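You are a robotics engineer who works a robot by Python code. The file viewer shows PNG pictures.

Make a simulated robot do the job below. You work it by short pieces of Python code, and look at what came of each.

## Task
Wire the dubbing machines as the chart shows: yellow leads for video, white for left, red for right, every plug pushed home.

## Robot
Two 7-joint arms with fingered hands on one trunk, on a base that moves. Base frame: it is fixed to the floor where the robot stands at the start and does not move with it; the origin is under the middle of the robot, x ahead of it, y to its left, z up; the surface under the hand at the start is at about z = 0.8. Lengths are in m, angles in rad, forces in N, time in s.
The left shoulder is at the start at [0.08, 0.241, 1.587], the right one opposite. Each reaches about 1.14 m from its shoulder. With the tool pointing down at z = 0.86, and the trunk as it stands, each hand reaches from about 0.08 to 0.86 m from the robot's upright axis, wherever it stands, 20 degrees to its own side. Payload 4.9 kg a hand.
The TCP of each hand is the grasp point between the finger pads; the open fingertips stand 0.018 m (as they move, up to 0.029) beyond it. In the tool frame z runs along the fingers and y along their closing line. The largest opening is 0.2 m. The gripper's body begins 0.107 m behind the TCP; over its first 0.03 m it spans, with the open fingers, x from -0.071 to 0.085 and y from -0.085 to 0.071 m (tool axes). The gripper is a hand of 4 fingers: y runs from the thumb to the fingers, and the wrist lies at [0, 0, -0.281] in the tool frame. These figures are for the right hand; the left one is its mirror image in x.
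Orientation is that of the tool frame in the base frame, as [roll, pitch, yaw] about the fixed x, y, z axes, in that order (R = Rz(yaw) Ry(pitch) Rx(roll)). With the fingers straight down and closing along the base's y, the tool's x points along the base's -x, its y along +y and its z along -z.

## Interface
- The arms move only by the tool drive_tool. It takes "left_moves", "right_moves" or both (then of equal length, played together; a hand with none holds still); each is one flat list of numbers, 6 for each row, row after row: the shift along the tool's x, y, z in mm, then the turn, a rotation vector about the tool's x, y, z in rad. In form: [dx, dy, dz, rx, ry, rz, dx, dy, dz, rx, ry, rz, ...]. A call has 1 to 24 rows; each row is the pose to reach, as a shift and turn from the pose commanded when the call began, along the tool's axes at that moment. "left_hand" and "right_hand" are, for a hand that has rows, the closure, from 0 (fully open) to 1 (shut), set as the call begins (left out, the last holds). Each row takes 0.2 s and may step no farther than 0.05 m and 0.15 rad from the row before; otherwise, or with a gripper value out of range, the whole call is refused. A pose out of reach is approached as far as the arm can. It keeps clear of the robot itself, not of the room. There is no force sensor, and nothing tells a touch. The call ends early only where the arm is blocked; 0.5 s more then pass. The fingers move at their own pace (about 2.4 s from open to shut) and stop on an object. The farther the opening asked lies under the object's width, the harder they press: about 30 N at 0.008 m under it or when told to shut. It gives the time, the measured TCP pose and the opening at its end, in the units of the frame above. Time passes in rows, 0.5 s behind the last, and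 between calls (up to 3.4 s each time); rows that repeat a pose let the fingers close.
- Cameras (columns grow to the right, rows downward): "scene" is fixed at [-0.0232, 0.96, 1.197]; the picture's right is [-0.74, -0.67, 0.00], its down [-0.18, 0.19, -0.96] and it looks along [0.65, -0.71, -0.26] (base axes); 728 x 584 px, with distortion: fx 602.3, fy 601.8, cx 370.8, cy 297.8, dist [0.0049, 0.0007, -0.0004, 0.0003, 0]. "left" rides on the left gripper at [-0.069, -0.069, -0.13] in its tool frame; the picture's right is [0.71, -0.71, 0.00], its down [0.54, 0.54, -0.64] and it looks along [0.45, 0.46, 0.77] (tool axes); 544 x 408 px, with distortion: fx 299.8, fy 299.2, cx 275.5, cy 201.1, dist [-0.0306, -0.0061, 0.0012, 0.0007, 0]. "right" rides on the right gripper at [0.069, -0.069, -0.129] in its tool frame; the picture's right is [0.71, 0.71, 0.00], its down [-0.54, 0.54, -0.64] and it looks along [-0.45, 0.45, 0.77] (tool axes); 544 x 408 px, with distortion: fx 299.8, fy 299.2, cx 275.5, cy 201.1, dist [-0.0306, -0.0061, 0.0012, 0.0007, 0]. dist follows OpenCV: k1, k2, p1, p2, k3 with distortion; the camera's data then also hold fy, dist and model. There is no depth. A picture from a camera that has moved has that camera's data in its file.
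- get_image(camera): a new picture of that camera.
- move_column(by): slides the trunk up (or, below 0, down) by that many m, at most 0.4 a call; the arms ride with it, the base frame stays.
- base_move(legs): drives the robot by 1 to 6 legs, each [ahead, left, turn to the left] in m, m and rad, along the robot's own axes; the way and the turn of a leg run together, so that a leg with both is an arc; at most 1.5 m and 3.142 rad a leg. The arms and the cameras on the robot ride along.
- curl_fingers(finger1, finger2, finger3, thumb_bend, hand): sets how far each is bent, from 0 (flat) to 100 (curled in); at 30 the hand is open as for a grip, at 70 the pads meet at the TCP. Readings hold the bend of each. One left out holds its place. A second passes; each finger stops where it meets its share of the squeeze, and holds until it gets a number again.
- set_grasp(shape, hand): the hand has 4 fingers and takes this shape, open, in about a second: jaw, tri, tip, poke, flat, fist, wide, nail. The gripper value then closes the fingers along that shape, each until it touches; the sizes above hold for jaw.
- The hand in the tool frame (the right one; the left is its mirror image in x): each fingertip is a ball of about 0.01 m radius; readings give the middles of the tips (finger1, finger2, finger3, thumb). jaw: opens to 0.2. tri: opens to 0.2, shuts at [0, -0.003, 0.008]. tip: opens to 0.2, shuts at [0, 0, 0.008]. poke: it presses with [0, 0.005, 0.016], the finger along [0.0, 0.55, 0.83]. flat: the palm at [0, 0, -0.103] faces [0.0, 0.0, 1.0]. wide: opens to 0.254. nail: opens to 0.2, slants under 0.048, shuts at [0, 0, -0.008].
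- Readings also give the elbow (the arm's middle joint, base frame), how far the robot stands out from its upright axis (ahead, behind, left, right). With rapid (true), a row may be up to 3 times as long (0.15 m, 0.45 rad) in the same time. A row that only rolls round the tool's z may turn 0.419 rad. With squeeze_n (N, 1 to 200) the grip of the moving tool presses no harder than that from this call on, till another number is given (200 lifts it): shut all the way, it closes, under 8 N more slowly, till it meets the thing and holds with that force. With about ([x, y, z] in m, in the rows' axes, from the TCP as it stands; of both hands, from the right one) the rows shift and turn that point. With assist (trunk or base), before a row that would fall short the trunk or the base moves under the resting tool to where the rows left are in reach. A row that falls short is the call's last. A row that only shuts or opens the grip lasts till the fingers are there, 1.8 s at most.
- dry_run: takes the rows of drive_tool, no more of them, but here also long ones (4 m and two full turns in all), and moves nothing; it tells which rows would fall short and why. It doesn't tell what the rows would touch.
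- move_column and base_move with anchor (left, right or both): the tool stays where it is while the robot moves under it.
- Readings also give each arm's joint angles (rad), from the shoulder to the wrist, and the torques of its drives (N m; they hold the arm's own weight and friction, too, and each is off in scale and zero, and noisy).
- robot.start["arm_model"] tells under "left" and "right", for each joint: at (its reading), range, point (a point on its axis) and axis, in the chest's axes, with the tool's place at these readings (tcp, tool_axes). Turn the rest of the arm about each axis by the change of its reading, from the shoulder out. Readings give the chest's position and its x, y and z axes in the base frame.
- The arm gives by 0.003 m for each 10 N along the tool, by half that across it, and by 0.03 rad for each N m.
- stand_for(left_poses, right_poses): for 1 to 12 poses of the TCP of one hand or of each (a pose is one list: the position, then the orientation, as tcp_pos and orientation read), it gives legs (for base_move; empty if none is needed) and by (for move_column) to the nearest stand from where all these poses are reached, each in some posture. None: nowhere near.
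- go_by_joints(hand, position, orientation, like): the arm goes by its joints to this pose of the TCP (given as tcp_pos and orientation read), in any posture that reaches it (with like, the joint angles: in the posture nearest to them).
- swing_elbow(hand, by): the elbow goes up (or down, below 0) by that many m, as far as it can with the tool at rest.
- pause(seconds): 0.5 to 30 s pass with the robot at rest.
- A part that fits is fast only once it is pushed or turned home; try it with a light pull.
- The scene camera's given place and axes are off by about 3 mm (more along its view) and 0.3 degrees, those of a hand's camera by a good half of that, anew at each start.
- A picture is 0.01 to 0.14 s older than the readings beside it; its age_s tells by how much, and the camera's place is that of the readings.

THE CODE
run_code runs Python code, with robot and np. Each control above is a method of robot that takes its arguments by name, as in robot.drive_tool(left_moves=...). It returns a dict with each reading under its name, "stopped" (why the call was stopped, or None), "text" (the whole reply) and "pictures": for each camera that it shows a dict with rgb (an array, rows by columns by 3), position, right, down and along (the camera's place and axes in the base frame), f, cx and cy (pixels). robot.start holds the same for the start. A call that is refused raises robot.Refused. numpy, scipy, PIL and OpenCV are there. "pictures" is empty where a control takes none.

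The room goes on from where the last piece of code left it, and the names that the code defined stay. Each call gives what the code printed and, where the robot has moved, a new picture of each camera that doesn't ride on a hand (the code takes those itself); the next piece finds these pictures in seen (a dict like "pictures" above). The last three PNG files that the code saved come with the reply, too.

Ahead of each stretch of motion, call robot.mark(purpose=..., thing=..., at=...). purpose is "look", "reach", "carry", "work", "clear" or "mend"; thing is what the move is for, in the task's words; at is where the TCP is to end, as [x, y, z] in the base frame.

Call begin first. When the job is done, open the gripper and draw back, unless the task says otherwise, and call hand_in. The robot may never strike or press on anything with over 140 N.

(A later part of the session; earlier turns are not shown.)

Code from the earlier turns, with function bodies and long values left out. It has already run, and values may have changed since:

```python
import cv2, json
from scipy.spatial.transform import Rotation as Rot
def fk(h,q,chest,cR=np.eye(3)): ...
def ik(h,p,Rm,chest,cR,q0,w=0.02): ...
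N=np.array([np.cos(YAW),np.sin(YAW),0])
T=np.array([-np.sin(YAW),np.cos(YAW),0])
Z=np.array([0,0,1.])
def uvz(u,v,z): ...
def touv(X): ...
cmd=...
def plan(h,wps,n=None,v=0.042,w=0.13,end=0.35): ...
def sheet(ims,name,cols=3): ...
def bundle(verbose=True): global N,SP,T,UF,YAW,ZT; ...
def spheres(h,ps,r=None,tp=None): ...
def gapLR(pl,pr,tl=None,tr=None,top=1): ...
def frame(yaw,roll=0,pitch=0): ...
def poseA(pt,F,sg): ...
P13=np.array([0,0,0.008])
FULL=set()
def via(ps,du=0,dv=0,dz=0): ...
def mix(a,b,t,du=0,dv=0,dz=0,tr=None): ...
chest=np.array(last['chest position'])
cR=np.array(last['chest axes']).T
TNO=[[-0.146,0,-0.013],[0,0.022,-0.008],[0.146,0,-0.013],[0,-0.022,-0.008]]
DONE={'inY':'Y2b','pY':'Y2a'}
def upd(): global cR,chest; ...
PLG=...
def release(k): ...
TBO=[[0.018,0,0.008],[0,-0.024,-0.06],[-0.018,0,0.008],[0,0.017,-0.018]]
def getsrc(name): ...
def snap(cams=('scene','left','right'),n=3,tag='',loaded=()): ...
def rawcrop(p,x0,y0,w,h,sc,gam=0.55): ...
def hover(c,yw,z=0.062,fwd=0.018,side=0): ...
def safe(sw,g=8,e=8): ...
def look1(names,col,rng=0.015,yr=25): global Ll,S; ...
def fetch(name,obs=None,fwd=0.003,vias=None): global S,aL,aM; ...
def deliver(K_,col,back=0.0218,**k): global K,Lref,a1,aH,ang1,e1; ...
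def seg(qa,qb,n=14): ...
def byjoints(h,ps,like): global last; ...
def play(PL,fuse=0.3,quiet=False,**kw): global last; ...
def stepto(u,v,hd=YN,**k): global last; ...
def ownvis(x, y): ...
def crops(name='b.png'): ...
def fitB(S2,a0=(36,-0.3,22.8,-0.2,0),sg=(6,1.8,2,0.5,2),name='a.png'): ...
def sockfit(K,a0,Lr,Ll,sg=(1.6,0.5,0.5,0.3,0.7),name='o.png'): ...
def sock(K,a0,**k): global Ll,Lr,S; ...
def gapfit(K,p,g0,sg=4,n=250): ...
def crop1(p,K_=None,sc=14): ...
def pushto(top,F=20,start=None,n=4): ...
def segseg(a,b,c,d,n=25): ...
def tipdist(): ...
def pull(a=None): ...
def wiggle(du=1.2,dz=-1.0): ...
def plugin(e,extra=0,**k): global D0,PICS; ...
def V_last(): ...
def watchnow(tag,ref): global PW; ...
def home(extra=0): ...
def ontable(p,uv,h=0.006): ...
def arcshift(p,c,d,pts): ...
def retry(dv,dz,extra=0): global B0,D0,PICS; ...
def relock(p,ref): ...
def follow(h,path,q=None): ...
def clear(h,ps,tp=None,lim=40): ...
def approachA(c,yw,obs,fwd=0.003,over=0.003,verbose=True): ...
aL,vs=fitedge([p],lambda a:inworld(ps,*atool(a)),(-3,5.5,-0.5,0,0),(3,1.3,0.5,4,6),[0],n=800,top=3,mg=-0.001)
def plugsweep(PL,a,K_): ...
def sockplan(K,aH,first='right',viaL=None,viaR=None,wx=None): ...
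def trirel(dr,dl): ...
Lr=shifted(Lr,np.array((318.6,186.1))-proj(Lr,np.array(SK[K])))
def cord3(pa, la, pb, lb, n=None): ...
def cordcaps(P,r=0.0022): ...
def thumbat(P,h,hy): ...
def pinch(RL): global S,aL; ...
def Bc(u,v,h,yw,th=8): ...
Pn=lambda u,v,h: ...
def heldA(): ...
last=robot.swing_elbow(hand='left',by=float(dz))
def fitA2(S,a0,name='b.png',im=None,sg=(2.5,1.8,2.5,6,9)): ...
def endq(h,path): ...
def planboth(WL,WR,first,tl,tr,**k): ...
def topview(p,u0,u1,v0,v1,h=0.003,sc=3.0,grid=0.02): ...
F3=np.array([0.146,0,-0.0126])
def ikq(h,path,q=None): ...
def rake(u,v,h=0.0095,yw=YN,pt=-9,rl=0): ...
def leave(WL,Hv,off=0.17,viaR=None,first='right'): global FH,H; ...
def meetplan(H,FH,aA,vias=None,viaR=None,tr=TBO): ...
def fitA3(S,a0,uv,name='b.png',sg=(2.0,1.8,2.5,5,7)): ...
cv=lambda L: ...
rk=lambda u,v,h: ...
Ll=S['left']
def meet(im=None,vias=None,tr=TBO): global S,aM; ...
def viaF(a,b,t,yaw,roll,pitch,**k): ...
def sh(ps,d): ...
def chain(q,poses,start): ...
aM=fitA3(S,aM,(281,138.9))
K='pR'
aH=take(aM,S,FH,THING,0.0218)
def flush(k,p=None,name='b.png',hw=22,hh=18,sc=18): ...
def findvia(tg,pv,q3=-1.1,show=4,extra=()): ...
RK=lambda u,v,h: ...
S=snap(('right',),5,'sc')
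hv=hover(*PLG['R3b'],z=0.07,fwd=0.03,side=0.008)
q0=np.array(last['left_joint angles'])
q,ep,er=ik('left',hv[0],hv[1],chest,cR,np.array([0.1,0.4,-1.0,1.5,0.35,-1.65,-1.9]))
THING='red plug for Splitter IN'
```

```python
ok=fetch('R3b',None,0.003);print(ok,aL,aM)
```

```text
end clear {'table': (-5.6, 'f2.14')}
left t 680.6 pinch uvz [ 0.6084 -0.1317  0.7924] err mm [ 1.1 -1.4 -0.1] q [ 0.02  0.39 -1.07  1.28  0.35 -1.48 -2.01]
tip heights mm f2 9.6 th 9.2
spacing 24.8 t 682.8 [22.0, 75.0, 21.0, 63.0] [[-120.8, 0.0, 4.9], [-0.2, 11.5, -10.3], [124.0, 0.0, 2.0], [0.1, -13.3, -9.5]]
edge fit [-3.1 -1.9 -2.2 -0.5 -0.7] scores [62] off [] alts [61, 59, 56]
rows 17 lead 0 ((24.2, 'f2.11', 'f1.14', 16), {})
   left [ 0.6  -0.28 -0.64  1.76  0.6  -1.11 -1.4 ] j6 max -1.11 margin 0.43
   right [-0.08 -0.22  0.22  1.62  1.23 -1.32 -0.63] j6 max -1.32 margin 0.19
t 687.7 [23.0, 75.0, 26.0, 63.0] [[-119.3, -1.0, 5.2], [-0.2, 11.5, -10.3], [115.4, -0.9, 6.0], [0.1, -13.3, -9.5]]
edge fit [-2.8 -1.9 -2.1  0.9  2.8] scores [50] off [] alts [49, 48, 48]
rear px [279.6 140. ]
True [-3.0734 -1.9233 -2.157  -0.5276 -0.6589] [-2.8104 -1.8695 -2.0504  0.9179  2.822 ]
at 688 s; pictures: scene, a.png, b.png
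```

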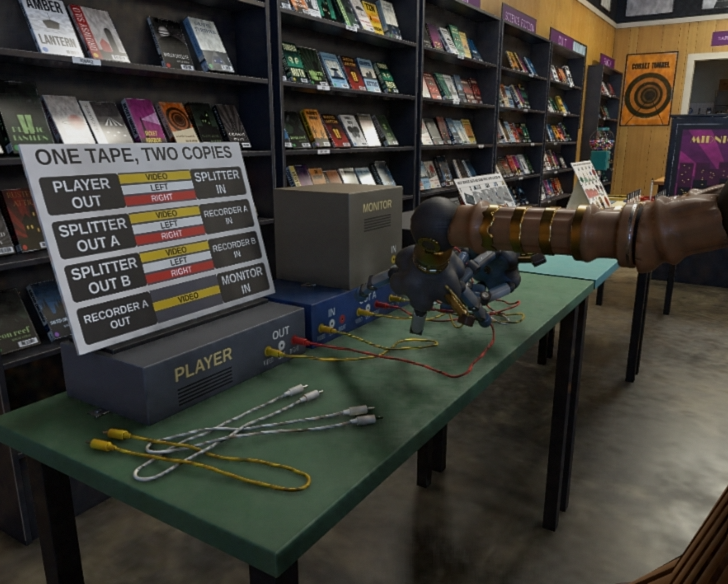

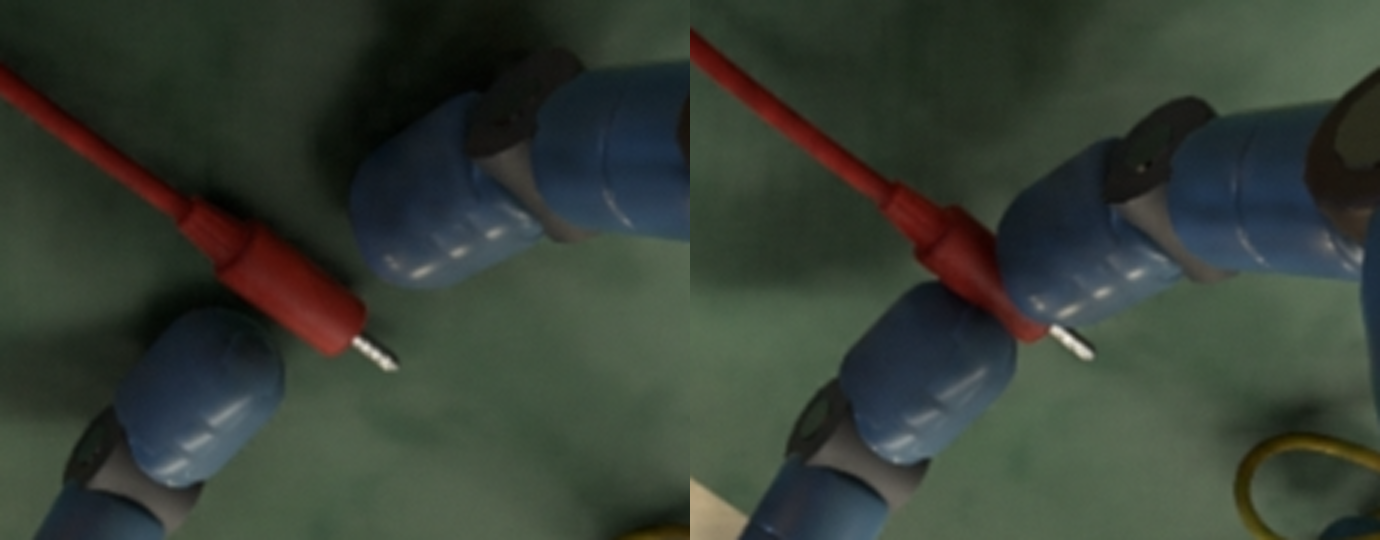

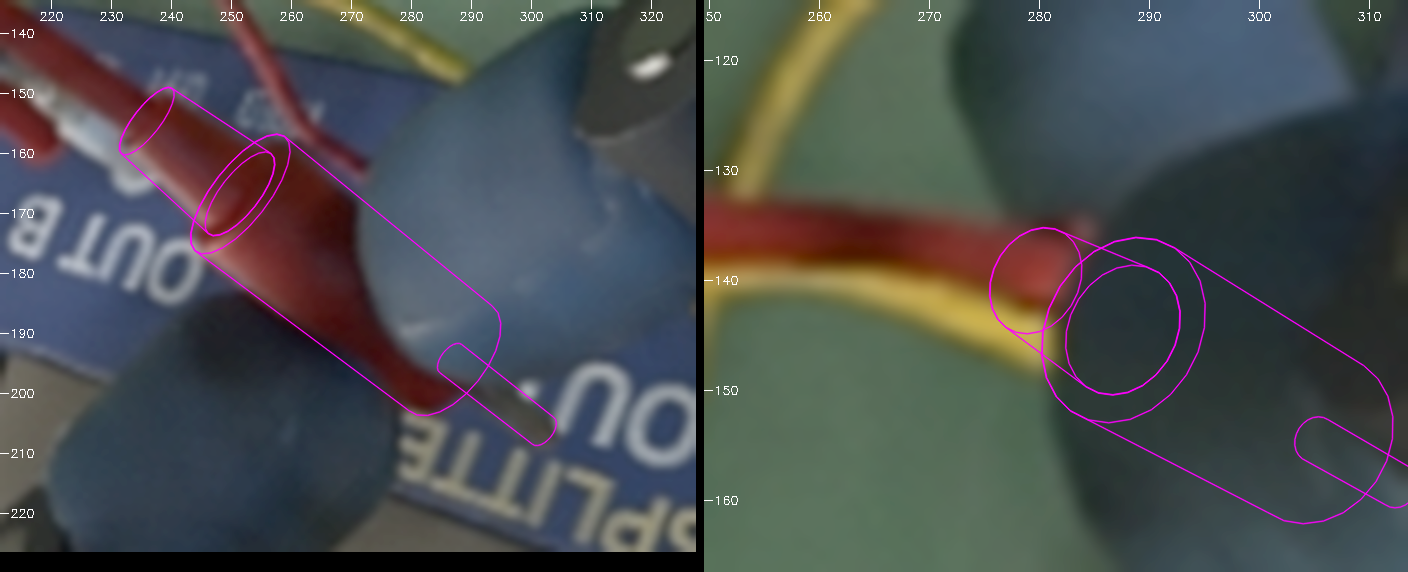

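```python
aM=fitA3(S,aM,(281.5,138.7))
ok=deliver('inR','red');print(ok,aH)
if ok: crops();sheet([Ll['rgb'],Lr['rgb']],'c.png',2)
```

```text
edge fit [-2.9 -2.1 -2.4  1.2  3.4] scores [49] off [] alts [24, 24, 22, 21]
rear px [279.9 139. ]
3 [(3.5, 'f2.13', 'th.14'), (4.3, 'f1.9', 'th.4'), (5.7, 'th.14', 'f1.14')]
right t 689.9 [70.0, 100.0, 70.0, 83.0] [[10.2, -0.5, 8.2], [0.3, -23.9, -60.5], [-9.8, 0.3, 7.9], [-0.1, 15.5, -16.7]]
B spacing 20.0
B spacing 20.6
edge fit [32.7 -1.  21.8  0.   0.8] scores [14, 47] off [[-0.8, -0.7]] alts [56, 55, 55, 53, 52]
rows 10 lead 0 ((17.4, 'f2.13', 'cam', 9), {('left', 'player'): (23.6, 'f3.14', 9), ('left', 'split'): (16.9, 'f3.14', 9), ('right', 'table'): (21.8, 'f1.14', 9)})
   right [-0.22  0.08 -0.29  1.48 -0.29 -1.07  0.6 ] j6 max -0.98 margin 0.71
   left [ 0.47  0.31 -0.58  1.37  0.81 -1.94 -1.5 ] j6 max -1.31 margin 0.07
plugs (25.7, 'aY', 'f3.10', 9, 10)
B spacing 20.6
left lock mm [-0.3 -0.5  0.5] mrad [-1.2 -0.6 -0.7] [('inR', [-0.1, -0.1]), ('aW', [-0.0, 0.2])]
no sockets
edge fit [32.8 -0.8 21.5 -0.2  1. ] scores [3, 21] off [[-0.5, -0.3]] alts [20, 20, 20]
pin tip - socket [-4.7 -1.8 -1.1] (shift [-0.3 -0.1  0. ] ) yaw, pitch [0.1 0. ]
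True [32.7158 -0.9854 21.8131  0.0073  0.7824]
socket px [324.9 188.5] [377.5 280.5] tip px [318.9 187.7] [374.2 276.9]
at 695 s; pictures: scene, o.png, b.png, c.png
```

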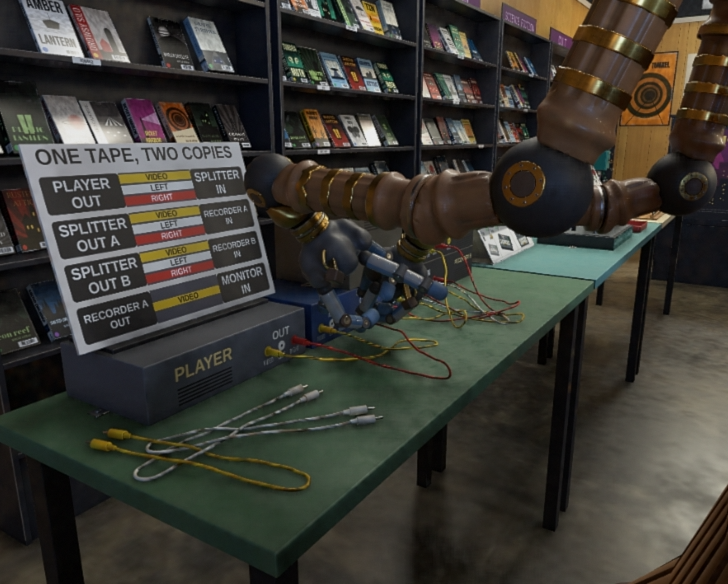

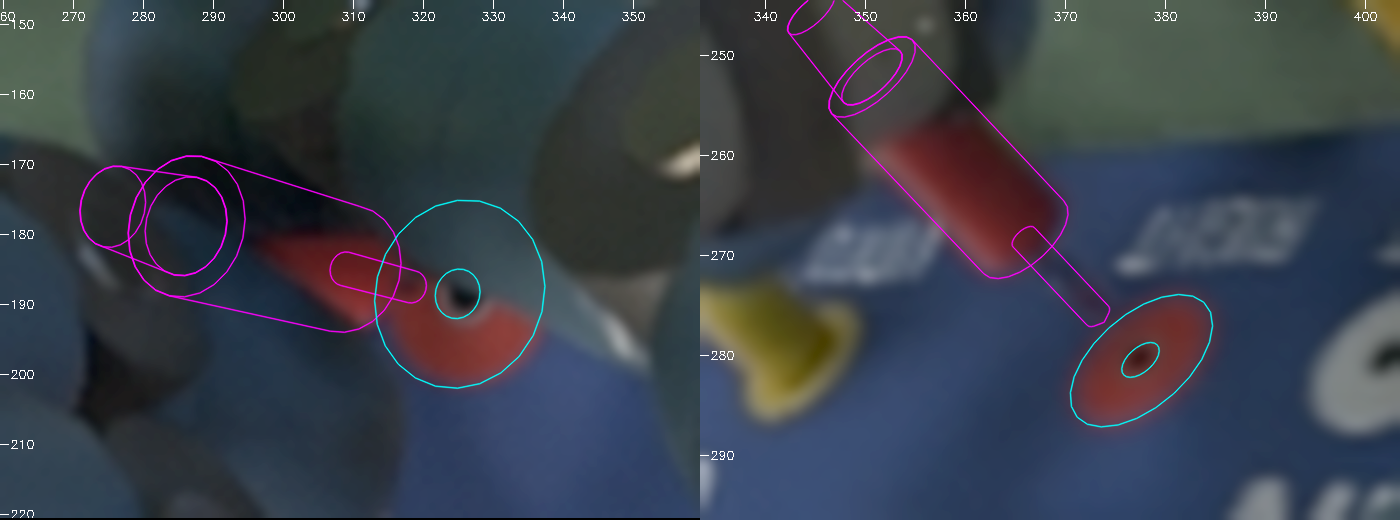

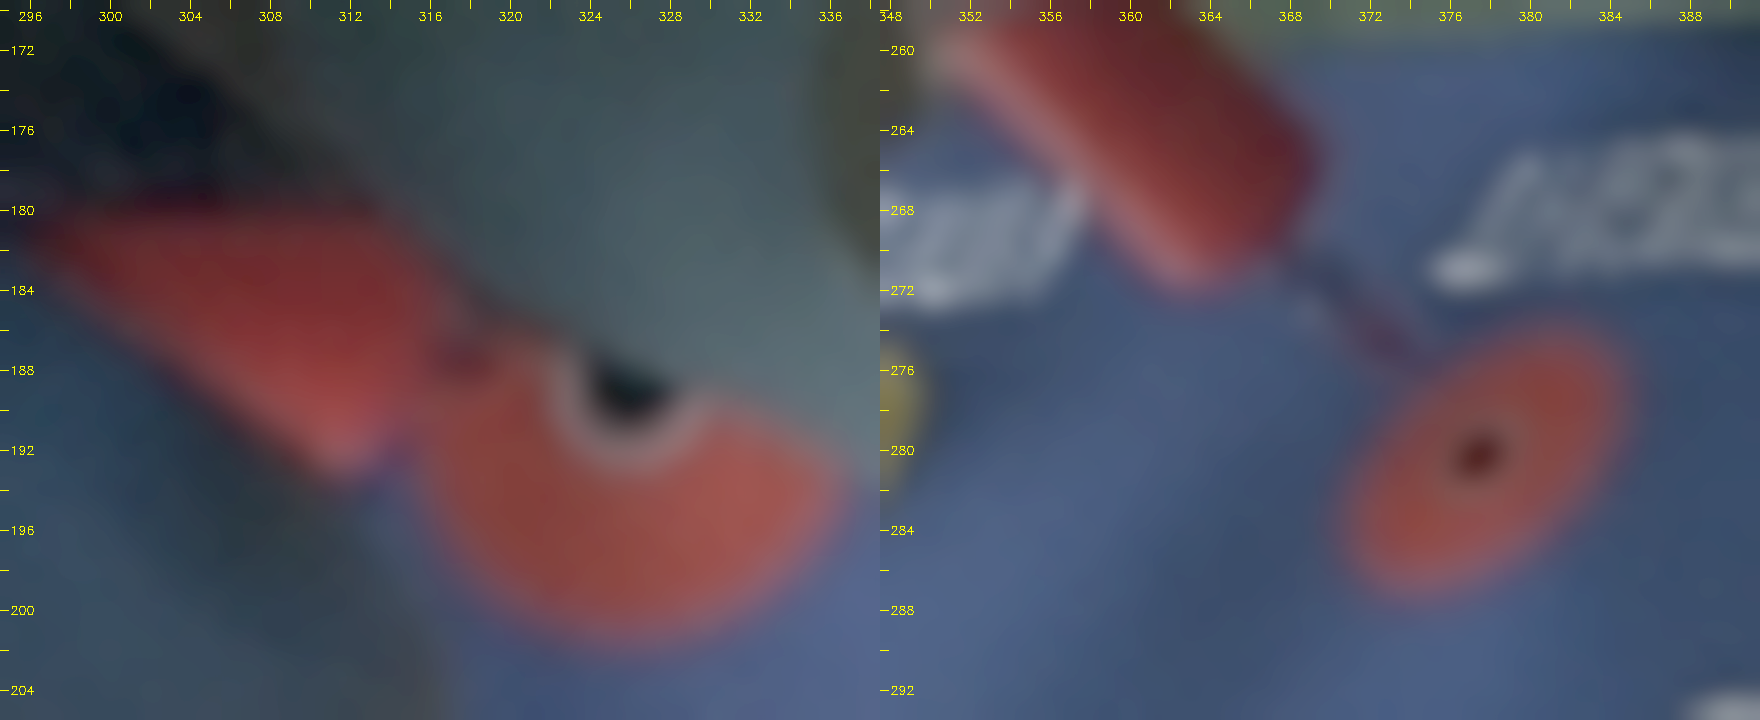

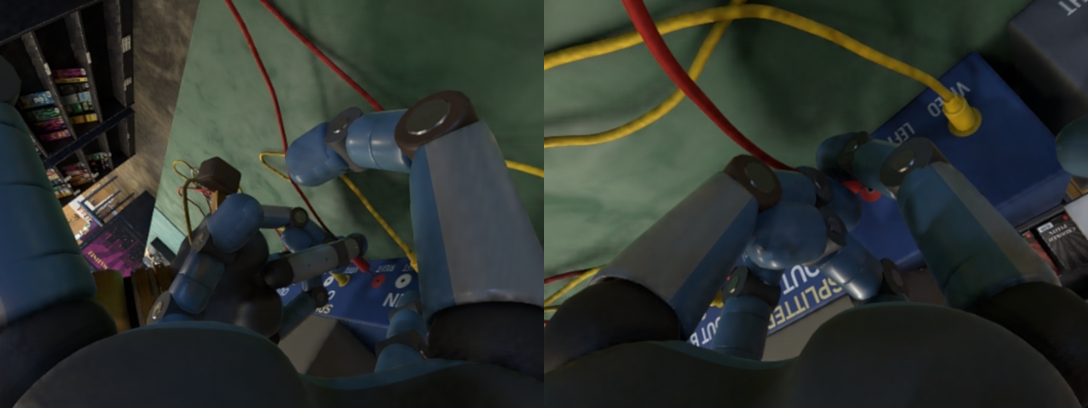

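```python
e=trirel(np.array([-7.1,-1.1]),np.array([-3.2,-3.6]))
```

```text
tip - socket [-3.9 -2.8 -2.1] res [ 0.   0.1  0.1 -0.2]
at 695 s; pictures: none, as the robot has not moved
```

```python
ok=plugin((-4.2,-1.8,-2.3))
if ok: flush(K)
```

```text
force [ 2.1 -0.   0.1] tips from socket [-44.5  -0.6   0.3] bent -0.5 apart 20.6
[shift 0.1 0.0] gap 11.2 yaw 1.2 pitch -2.8 scores [18, 18, 14, 14, 15, 14, 16, 16, 17, 17, 16, 19, 20, 20, 18, 15, 11] hole grey 21
top 29.5 give [-5.7  1.2 -4.2] force [17.2  1.   3.7] tips from socket [-31.7   0.8   0.4] bent -3.1 apart 19.3
[shift 0.6 -0.1] tips 31.7, home at 33.3
force [-4.   0.9  6.4] tips from socket [-31.3   0.2   1.1] bent 7.2 apart 19.4
[shift -0.3 -0.4] HOME, see picture
at 699 s; pictures: scene, o.png, b.png
```

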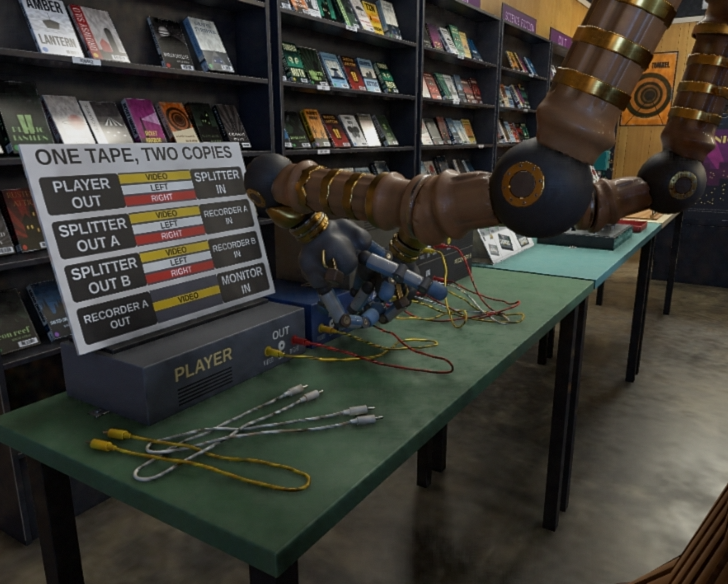

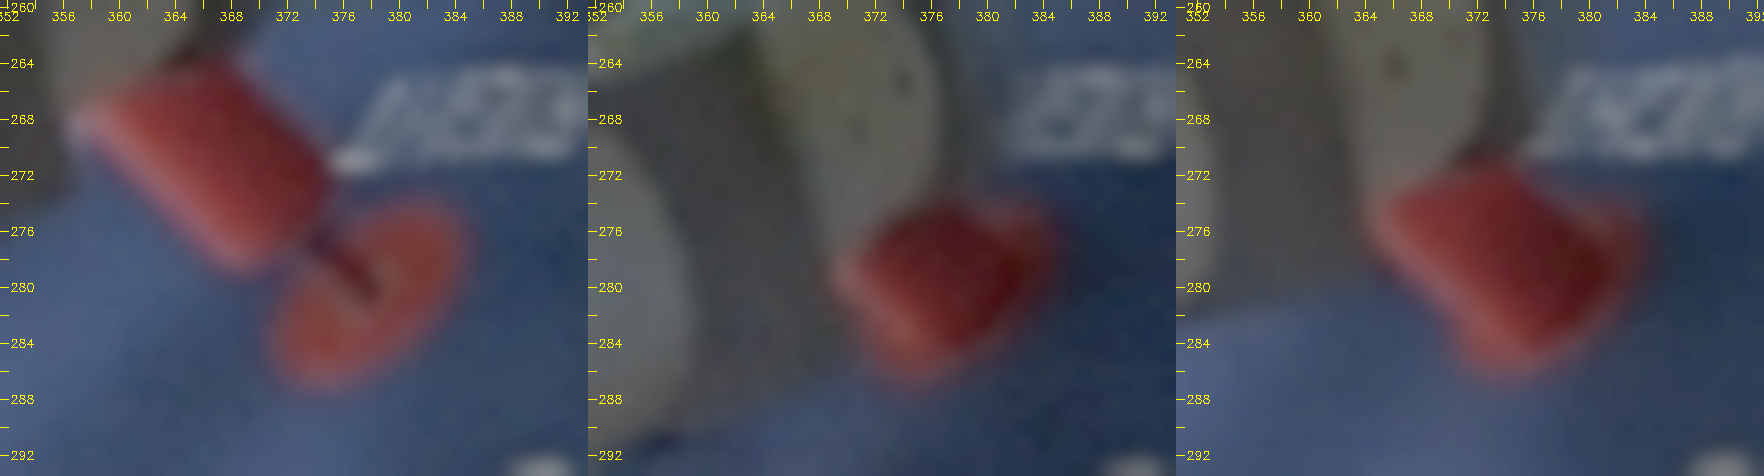

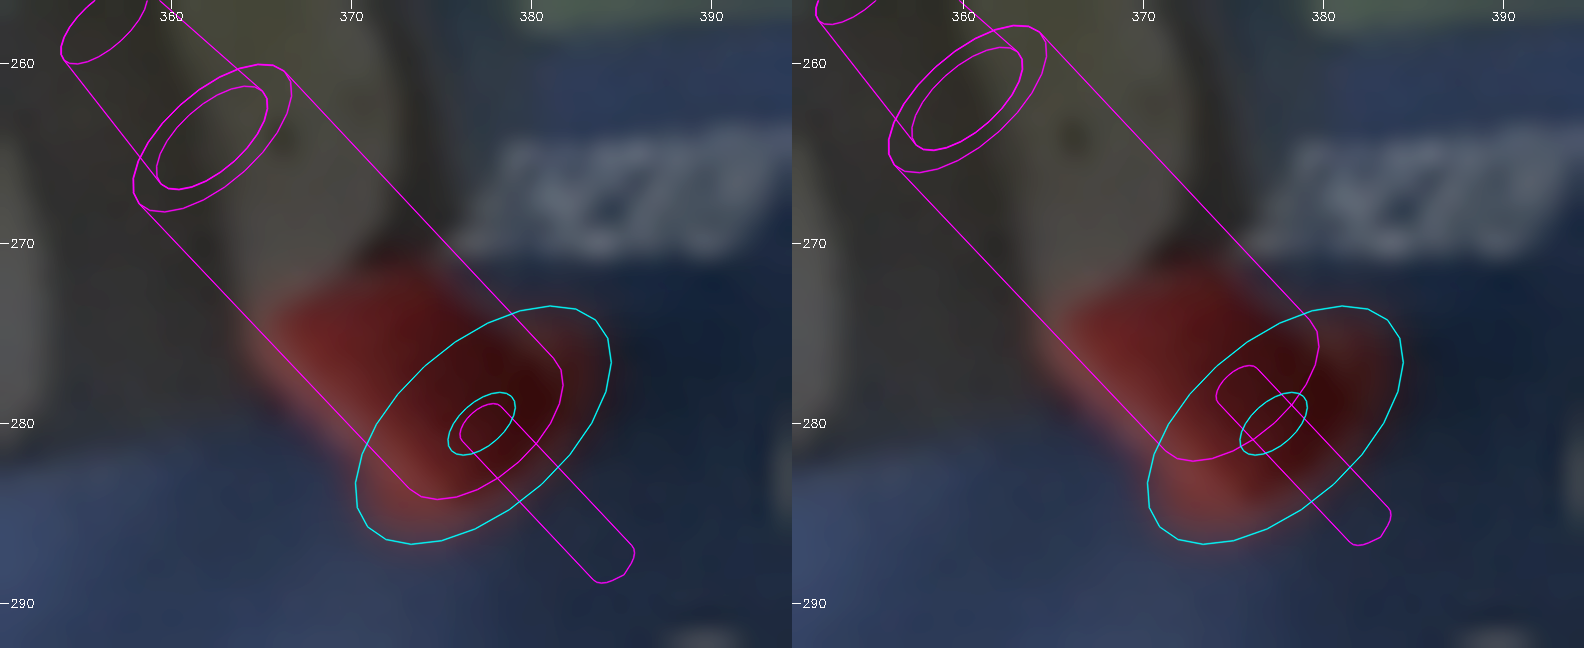

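```python
FULL.add(K);DONE[K]='R3b'
S=snap(('scene',),10,'sc');SC=S['scene']
sheet([topview(SC,0.48,0.88,0.18,0.62,0.003,3,0.05)],'a.png',1)
sheet([rawcrop(SC,120,415,140,75,12)],'b.png',1)
```

```text
at 699 s; pictures: a.png, b.png
```

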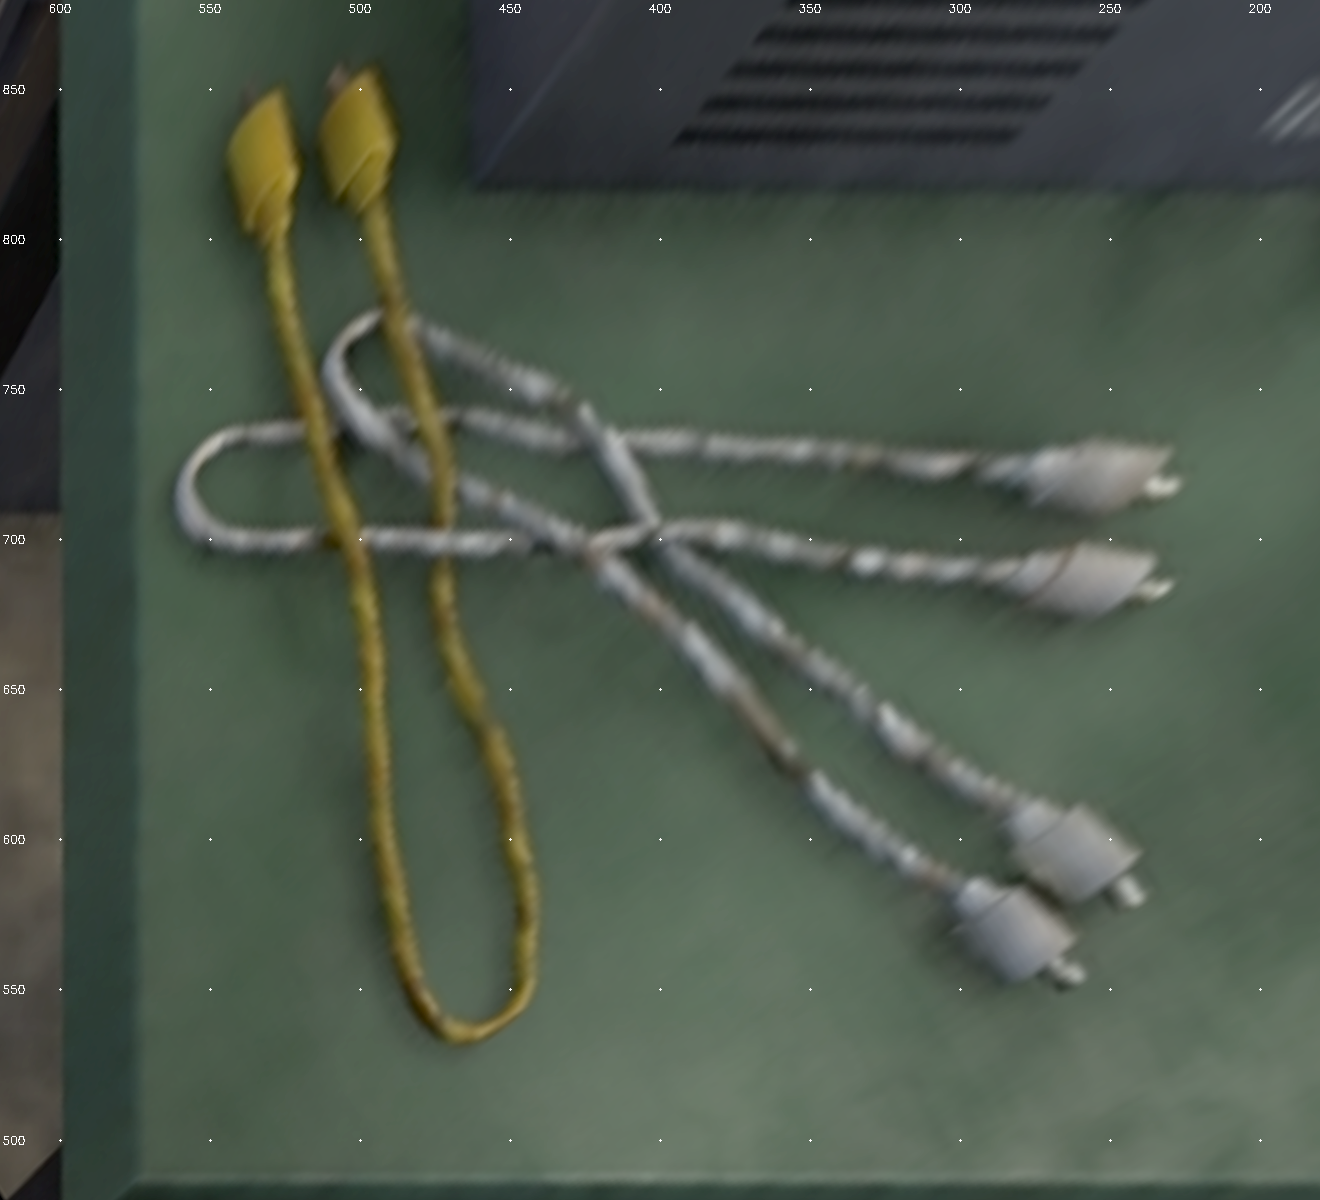

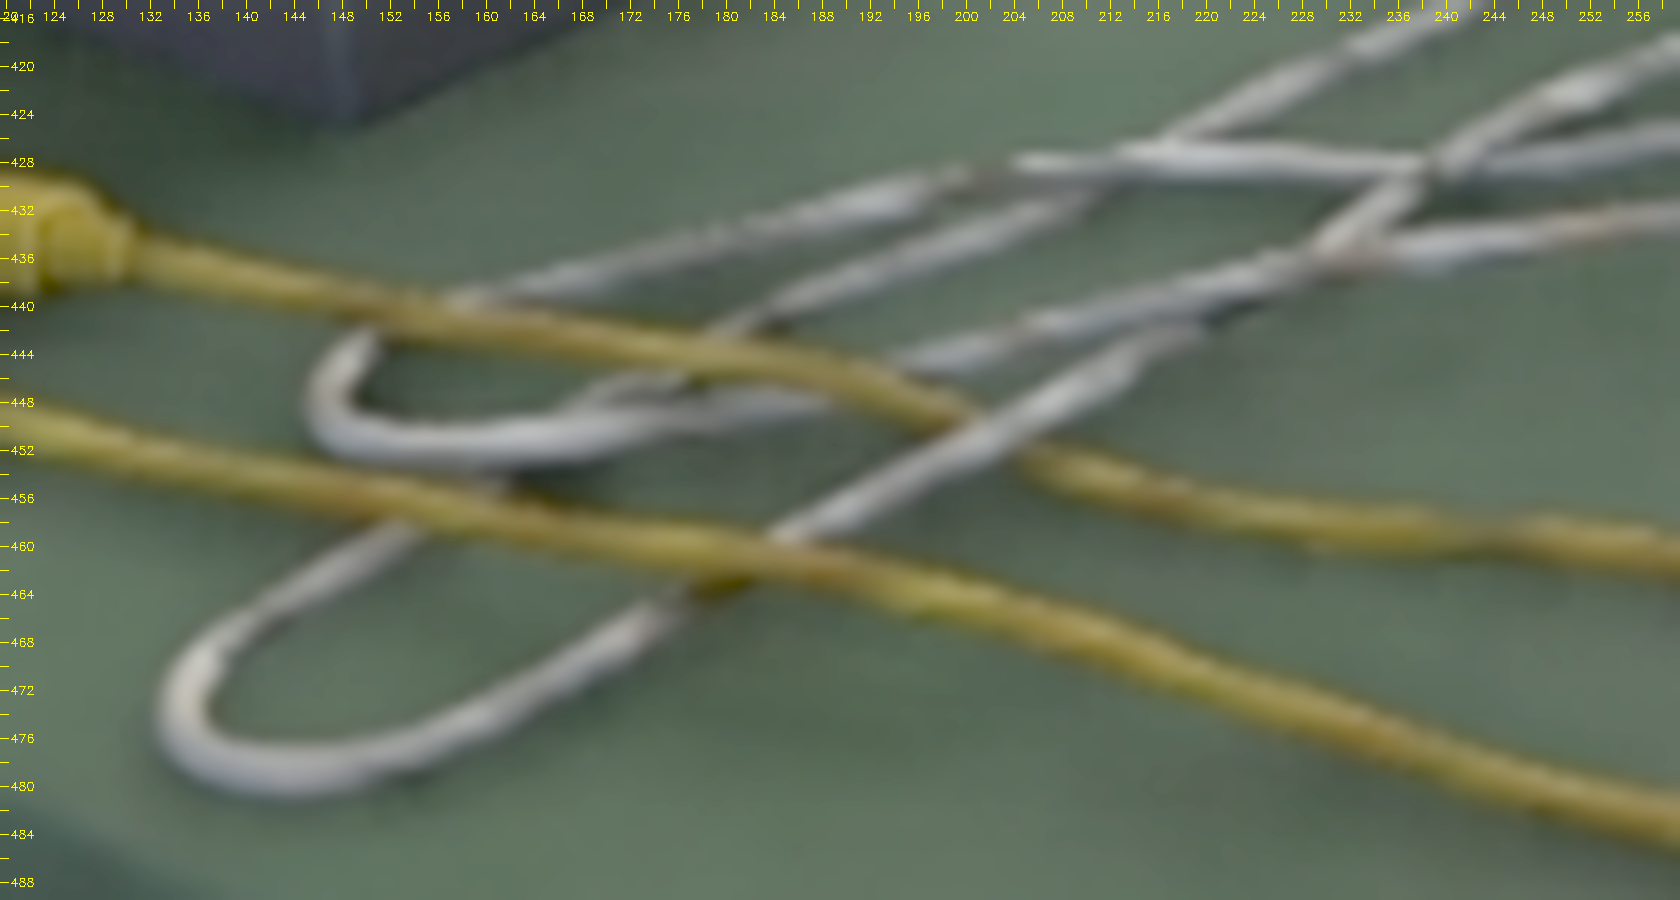

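```python
for p in [(472,267),(530,273),(592,279),(277,552),(10,425)]: print(p,np.round(touv(ontable(SC,p,0)),3))
for a in [(0.5,0.4,0.01,10),(0.5,0.4,0.01,100)]:
    ps=Bc(*a);print(np.round(touv(ps[0]),4),np.round(np.array([touv(ps[1][:,i]) for i in range(3)]),2))
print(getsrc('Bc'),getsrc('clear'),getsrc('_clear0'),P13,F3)
sheet([rawcrop(SC,400,190,220,150,7)],'b.png',1)
```

```text
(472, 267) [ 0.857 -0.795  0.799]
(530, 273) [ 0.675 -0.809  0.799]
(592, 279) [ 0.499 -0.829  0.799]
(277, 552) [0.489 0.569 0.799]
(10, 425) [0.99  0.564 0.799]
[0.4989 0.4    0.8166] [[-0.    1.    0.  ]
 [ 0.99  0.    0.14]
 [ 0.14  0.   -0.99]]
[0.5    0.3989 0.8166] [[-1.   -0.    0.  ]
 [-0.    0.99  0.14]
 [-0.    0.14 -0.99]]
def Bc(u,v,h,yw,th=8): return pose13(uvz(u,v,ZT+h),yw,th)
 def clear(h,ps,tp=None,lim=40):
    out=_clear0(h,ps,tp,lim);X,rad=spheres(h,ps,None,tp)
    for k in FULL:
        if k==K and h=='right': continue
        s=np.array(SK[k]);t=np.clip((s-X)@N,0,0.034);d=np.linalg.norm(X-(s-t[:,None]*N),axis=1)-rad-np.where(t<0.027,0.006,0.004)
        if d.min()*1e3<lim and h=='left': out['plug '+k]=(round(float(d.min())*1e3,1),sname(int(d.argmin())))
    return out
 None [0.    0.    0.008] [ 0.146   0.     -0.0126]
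at 699 s; pictures: b.png
```

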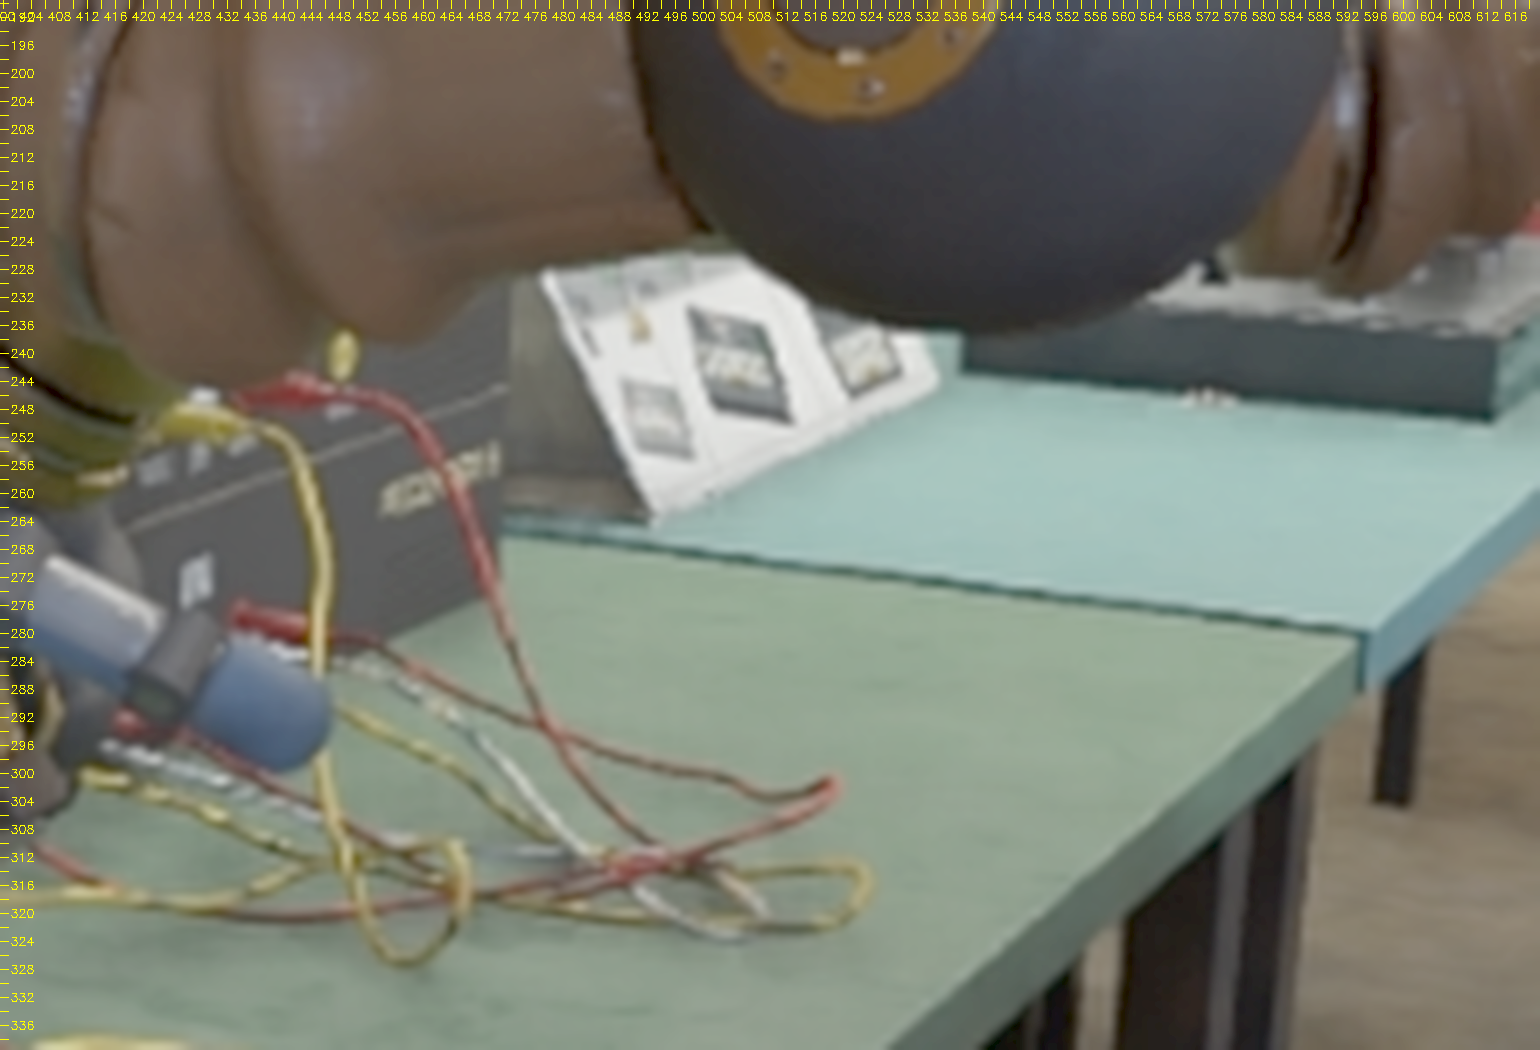

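```python
F3B=np.array([-0.0175,0,0.0086])
def Bt(u,v,h,t,ph=15,yw=0):
    t,ph=np.radians([t,ph]);Rz=Rot.from_rotvec(np.radians(yw)*Z).as_matrix();n=Rz@N;tt=Rz@T
    x=-np.cos(t)*n-np.sin(t)*Z;z0=np.sin(t)*n-np.cos(t)*Z;z=np.cos(ph)*z0+np.sin(ph)*tt;Rm=np.stack([x,np.cross(z,x),z],1)
    return (uvz(u,v,ZT+h)-Rm@F3B,Rm)
BU,BV=0.03,0.38;bx=touv(np.array([*last['robot x, y, heading'][:2],0]));D=uvz(BU-bx[0],BV-bx[1],0);print(bx,D)
pre=lambda ps:(ps[0]-D,ps[1])
hR=Bt(0.557,0.465,0.075,0);pkL=poseA(uvz(0.50,0.78,1.0),frame(-10,-30,8),1)
c1=cmd['right'];c0=cmd['left']
WR=[via(c1,du=-0.010,dz=0.016),mix(via(c1,du=-0.06,dz=0.06),pre(hR),0.35,tr=0.3),pre(hR)]
WL=[mix(via(c0,du=-0.02),pre(pkL),0.35,tr=0.7),pre(pkL)]
PL,sw=planboth(WL,WR,'left',TNO,TBO,gap=20);print(sw,len(PL['left']))
q,_,_=endq('right',PL['right'])
seq=[Bt(0.557,0.465,0.01,0),Bt(0.53,0.465,0.01,5),Bt(0.495,0.465,0.01,32),Bt(0.53,0.465,0.13,25),Bt(0.63,0.465,0.23,10),Bt(0.72,0.465,0.28,0),Bt(0.72,0.465,0.42,0),Bt(0.50,0.465,0.47,0,20,-40)]
for ps in seq:
    q,E=ikq('right',[pre(ps)],q);print(np.round(q,2),E,clear('right',ps,TBO,40),gapLR(pkL,ps,TNO,TBO)[0])
print(last['text'][-900:])
```

```text
[ 0.1011 -0.0047  0.    ] [-0.1363  0.3667  0.    ]
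rows 13 lead 0 ((31.1, 'f2.10', 'cam', 0), {})
   left [ 1.71  0.42 -1.38  1.8   0.99 -1.98 -1.98] j6 max -1.98 margin 0.02
   right [-0.25  0.1  -0.3   1.65  0.25 -1.6  -0.99] j6 max -1.12 margin 0.41
((31.1, 'f2.10', 'cam', 0), {}) 13
[-0.25  0.1  -0.31  1.49  0.25 -1.45 -1.03] 0.0 {'table': (-3.1, 'f1.14')} (251.2, 'f3.14', 'palm')
[-0.26 -0.   -0.32  1.6   0.17 -1.38 -1.02] 0.0 {'table': (-6.5, 'f1.14')} (248.6, 'f2.10', 'palm')
[-0.32 -0.28 -0.38  1.72 -0.27 -0.86 -0.88] 0.0 {'table': (-23.1, 'f1.14')} (264.6, 'f2.10', 'palm')
[-0.3  -0.18 -0.36  1.97 -0.1  -1.3  -0.99] 0.0 {} (231.6, 'f2.4', 'f2.0')
[-0.26  0.22 -0.27  1.86  0.2  -1.78 -0.98] 0.0 {} (234.0, 'f3.14', 'f2.4')
[-0.26  0.53 -0.19  1.54  0.36 -1.93 -0.99] 0.0 {} (255.4, 'f3.14', 'f1.14')
[ 0.1   0.82 -0.74  1.64  0.84 -1.99 -0.6 ] 0.0 {} (308.4, 'f3.14', 'f1.14')
[ 0.33  0.91 -1.26  2.35  0.93 -1.99  0.78] 0.0 {} (294.6, 'f2.4', 'f1.14')
492]
left_joint torques: [0.24, 20.69, 1.92, 10.56, 1.18, -0.54, 0.11]
left_elbow: [0.2793, 0.3418, 1.1434]
right_tcp_pos: [0.77, 0.1143, 0.8379]
right_orientation: [2.571, 0.002, 1.726]
right_width: 0.0119
right_shape: fingers
right_bend: [70.0, 100.0, 70.0, 84.0]
right_fingertips: [[0.0099, 0.007, 0.0072], [0.0003, -0.0239, -0.0605], [-0.0095, 0.0073, 0.0071], [-0.0001, 0.0157, -0.0162]]
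right_joint angles: [-0.209, 0.098, -0.297, 1.463, -0.288, -1.065, 0.606]
right_joint torques: [-2.26, 21.28, -1.23, 15.47, -0.52, 1.05, 0.08]
right_elbow: [0.2934, -0.1681, 1.1248]
right joints allow a turn about the tool's z of: [2.443, -3.665]
trunk travel left (down, up): [-0.583, 0.257]
robot x, y, heading: [0.1004, 0.0128, 0.174]
stands out: [0.706, 0.3, 0.356, 0.333]
chest position: [0.1068, 0.0155, 1.565]
chest axes: [[0.9849, 0.1729, -0.0043], [-0.1729, 0.9849, -0.0006], [0.0041, 0.0013, 1.0]]
at 699 s; pictures: scene
```

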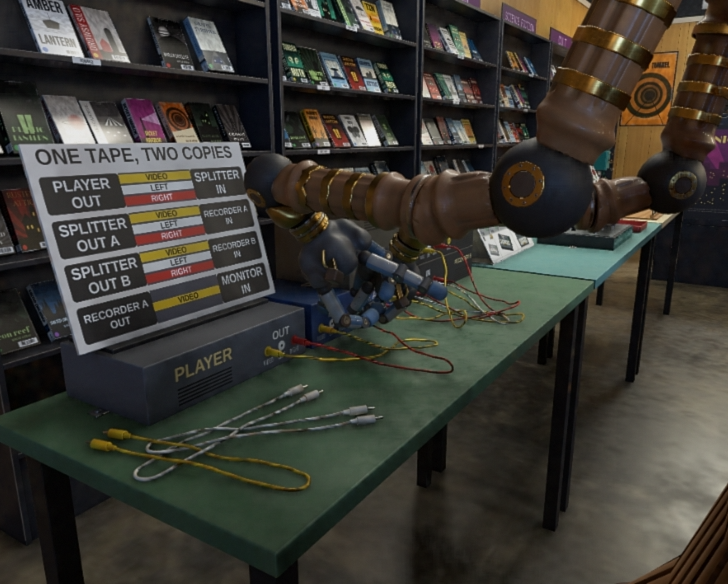

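```python
for P_,F_ in [((0.54,0.70,0.96),(-10,-35,15)),((0.54,0.70,0.95),(-5,-45,10)),((0.54,0.70,0.96),(-20,-30,20)),((0.54,0.68,0.95),(0,-45,20))]:
    pkL=poseA(uvz(*P_),frame(*F_),1);WL=[mix(via(c0,du=-0.02),pre(pkL),0.25,tr=0.6),pre(pkL)]
    R_=plan('left',WL,v=0.04,w=0.12);q=np.array(last['left_joint angles']);js=[]
    for ps in R_: q,_=ikq('left',[ps],q);js.append(round(q[5],2))
    C,rad=spheres('left',pkL,None,TNO);print(np.round(q,2),js,'low %.3f'%((C[:,2]-rad).min()-ZT),'front %.3f'%((C@N+rad).max()),gapLR(pkL,Bt(0.63,0.465,0.23,32),TNO,TBO)[0],gapLR(pkL,Bt(0.557,0.465,0.075,0),TNO,TBO)[0])
q,_,_=endq('right',PL['right'])
for ps in [Bt(0.557,0.465,0.01,0),Bt(0.495,0.465,0.01,32),Bt(0.53,0.465,0.13,34),Bt(0.63,0.465,0.23,38),Bt(0.72,0.465,0.28,40),Bt(0.72,0.465,0.42,45),Bt(0.50,0.40,0.47,45,25,-10)]:
    q,E=ikq('right',[pre(ps)],q);print(np.round(q,2),E)
```

```text
[ 1.36  0.15 -0.94  1.71  0.79 -1.99 -2.18] [np.float64(-1.95), np.float64(-1.94), np.float64(-1.94), np.float64(-1.96), np.float64(-1.99), np.float64(-1.99), np.float64(-1.99), np.float64(-1.99)] low 0.122 front 0.686 (176.4, 'f3.14', 'f3.14') (158.2, 'f2.10', 'f2.0')
[ 1.29  0.23 -0.9   1.54  0.96 -1.99 -2.07] [np.float64(-1.95), np.float64(-1.95), np.float64(-1.95), np.float64(-1.98), np.float64(-1.99), np.float64(-1.99), np.float64(-1.99), np.float64(-1.99)] low 0.114 front 0.694 (183.9, 'f2.4', 'f2.4') (162.3, 'f2.10', 'f2.0')
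[ 1.37  0.14 -0.96  1.74  0.75 -1.99 -2.36] [np.float64(-1.94), np.float64(-1.94), np.float64(-1.94), np.float64(-1.94), np.float64(-1.96), np.float64(-1.99), np.float64(-1.99), np.float64(-1.99), np.float64(-1.99)] low 0.109 front 0.672 (152.1, 'f3.14', 'f3.14') (158.6, 'f3.14', 'palm')
[ 0.83  0.05 -0.26  1.66  0.85 -1.97 -2.22] [np.float64(-1.93), np.float64(-1.91), np.float64(-1.89), np.float64(-1.88), np.float64(-1.9), np.float64(-1.93), np.float64(-1.95), np.float64(-1.97)] low 0.098 front 0.688 (171.1, 'f2.4', 'f2.3') (143.1, 'f2.10', 'f2.0')
[-0.25  0.1  -0.31  1.49  0.25 -1.45 -1.03] 0.0
[-0.32 -0.28 -0.37  1.72 -0.27 -0.86 -0.88] 0.0
[-0.32 -0.25 -0.37  1.97 -0.23 -1.11 -0.96] 0.0
[-0.29 -0.05 -0.34  2.02 -0.16 -1.28 -1.05] 0.0
[-0.26  0.14 -0.3   1.92 -0.08 -1.32 -1.1 ] 0.0
[-0.28  0.26 -0.31  2.11 -0.11 -1.55 -1.11] 0.0
[-0.11  0.03 -0.79  2.55 -0.47 -1.86 -0.92] 36.1
at 699 s; pictures: none, as the robot has not moved
```

```python
for P_,F_ in [((0.54,0.72,0.96),(0,-15,15)),((0.54,0.72,0.96),(10,-10,15)),((0.54,0.72,0.96),(10,-20,20))]:
    pkL=poseA(uvz(*P_),frame(*F_),1);WL=[mix(via(c0,du=-0.02),pre(pkL),0.25,tr=0.5),pre(pkL)]
    R_=plan('left',WL,v=0.04,w=0.12);q=np.array(last['left_joint angles']);js=[]
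    for ps in R_: q,_=ikq('left',[ps],q);js.append(float(round(q[5],2)))
    C,rad=spheres('left',pkL,None,TNO);print(np.round(q,2),js,'low %.3f'%((C[:,2]-rad).min()-ZT),'front %.3f'%((C@N+rad).max()),gapLR(pkL,Bt(0.63,0.465,0.23,32),TNO,TBO)[0],gapLR(pkL,Bt(0.557,0.465,0.075,0),TNO,TBO)[0])
def Bh(u,v,h,lean=50,fw=25,yw=0):
    Rz=Rot.from_rotvec(np.radians(yw)*Z).as_matrix();n=Rz@N;tt=Rz@T;l,f=np.radians([lean,fw])
    z0=np.sin(l)*tt-np.cos(l)*Z;x=np.cos(l)*tt+np.sin(l)*Z;z=np.cos(f)*z0+np.sin(f)*n;Rm=np.stack([x,np.cross(z,x),z],1);return (uvz(u,v,ZT+h)-Rm@P13,Rm)
q,_,_=endq('right',PL['right']);old=cmd['right']
cur=hR
for ps in [Bt(0.557,0.465,0.01,0),Bt(0.495,0.465,0.01,32),Bt(0.53,0.465,0.13,32),Bt(0.61,0.465,0.23,32),Bt(0.68,0.465,0.28,35),Bt(0.68,0.465,0.40,42),Bh(0.58,0.22,0.43,45,35),Bh(0.58,0.22,0.32,45,30),Bh(0.54,0.1,0.2,45,25),Bh(0.5,-0.07,0.05,45,15)]:
    cmd['right']=pre(cur);R_=plan('right',[pre(ps)],v=0.04,w=0.12);q,E=ikq('right',R_,q);print(np.round(q,2),E,len(R_));cur=ps
cmd['right']=old
```

```text
[ 0.77 -0.06 -0.31  1.98  0.36 -1.85 -2.13] [-1.95, -1.94, -1.93, -1.92, -1.9, -1.89, -1.87, -1.86, -1.85] low 0.123 front 0.690 (170.4, 'f2.4', 'f2.4') (150.5, 'f2.4', 'f2.0')
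[ 0.73 -0.13 -0.31  2.05  0.23 -1.76 -1.95] [-1.95, -1.94, -1.92, -1.89, -1.87, -1.83, -1.8, -1.78, -1.76] low 0.124 front 0.692 (160.3, 'f2.4', 'f2.4') (139.7, 'f2.4', 'f2.0')
[ 0.78 -0.13 -0.25  2.01  0.45 -1.76 -2.06] [-1.94, -1.92, -1.9, -1.86, -1.83, -1.81, -1.78, -1.77, -1.76] low 0.110 front 0.687 (170.4, 'f2.4', 'f2.4') (152.4, 'f2.4', 'f2.0')
[-0.25  0.1  -0.31  1.49  0.25 -1.45 -1.03] 0.0 3
[-0.31 -0.28 -0.38  1.72 -0.27 -0.86 -0.89] 0.0 6
[-0.31 -0.24 -0.37  1.98 -0.2  -1.15 -0.98] 0.0 5
[-0.28 -0.03 -0.35  2.04 -0.1  -1.41 -1.04] 0.0 5
[-0.26  0.11 -0.33  1.99 -0.06 -1.45 -1.07] 0.0 4
[-0.28  0.2  -0.34  2.16 -0.11 -1.6  -1.08] 0.0 4
[ 0.12 -0.07  0.16  2.48  0.82 -1.73  0.42] 0.0 19
[ 0.11 -0.17  0.16  2.28  0.83 -1.6   0.21] 0.0 4
[ 0.23 -0.16  0.36  1.98  0.95 -1.72 -0.19] 0.0 6
[ 0.47  0.17  0.54  1.31  0.59 -1.93 -0.79] 0.0 7
at 699 s; pictures: none, as the robot has not moved
```

```python
pkL=poseA(uvz(0.54,0.71,0.96),frame(10,-10,15),1)
WL=[mix(via(c0,du=-0.02),pre(pkL),0.25,tr=0.5),pre(pkL)]
PL,sw=planboth(WL,WR,'left',TNO,TBO,gap=20);print(sw,len(PL['left']))
if safe(sw):
    release(K);THING='yellow lead for the monitor, by its bend'
    robot.mark(purpose='reach',thing=THING,at=[float(x) for x in hR[0]])
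    play(PL,quiet=True);stepto(BU,BV)
    S=snap(('scene','left','right'),5,'sc')
    sheet([S['left']['rgb'],S['right']['rgb']],'b.png',2)
    sheet([topview(S[c],0.44,0.80,0.34,0.60,0.002,2.2,0.02) for c in ('scene','left','right')],'a.png',3)
```

```text
rows 13 lead 0 ((14.3, 'f2.10', 'cam', 0), {('left', 'player'): (23.0, 'f3.14', 0)})
   left [ 0.71 -0.14 -0.32  2.06  0.22 -1.76 -1.93] j6 max -1.76 margin 0.06
   right [-0.25  0.1  -0.3   1.65  0.25 -1.6  -0.99] j6 max -1.12 margin 0.41
((14.3, 'f2.10', 'cam', 0), {('left', 'player'): (23.0, 'f3.14', 0)}) 13
right t 700.3 [67.0, 100.0, 67.0, 84.0] [[17.7, 0.0, 7.6], [0.3, -23.9, -60.5], [-16.6, 0.2, 8.4], [0.3, 16.6, -17.5]]
[-0.0339, 0.3815, 0.172] [0.035 0.382 1.566] None
at 707 s; pictures: scene, b.png, a.png
```

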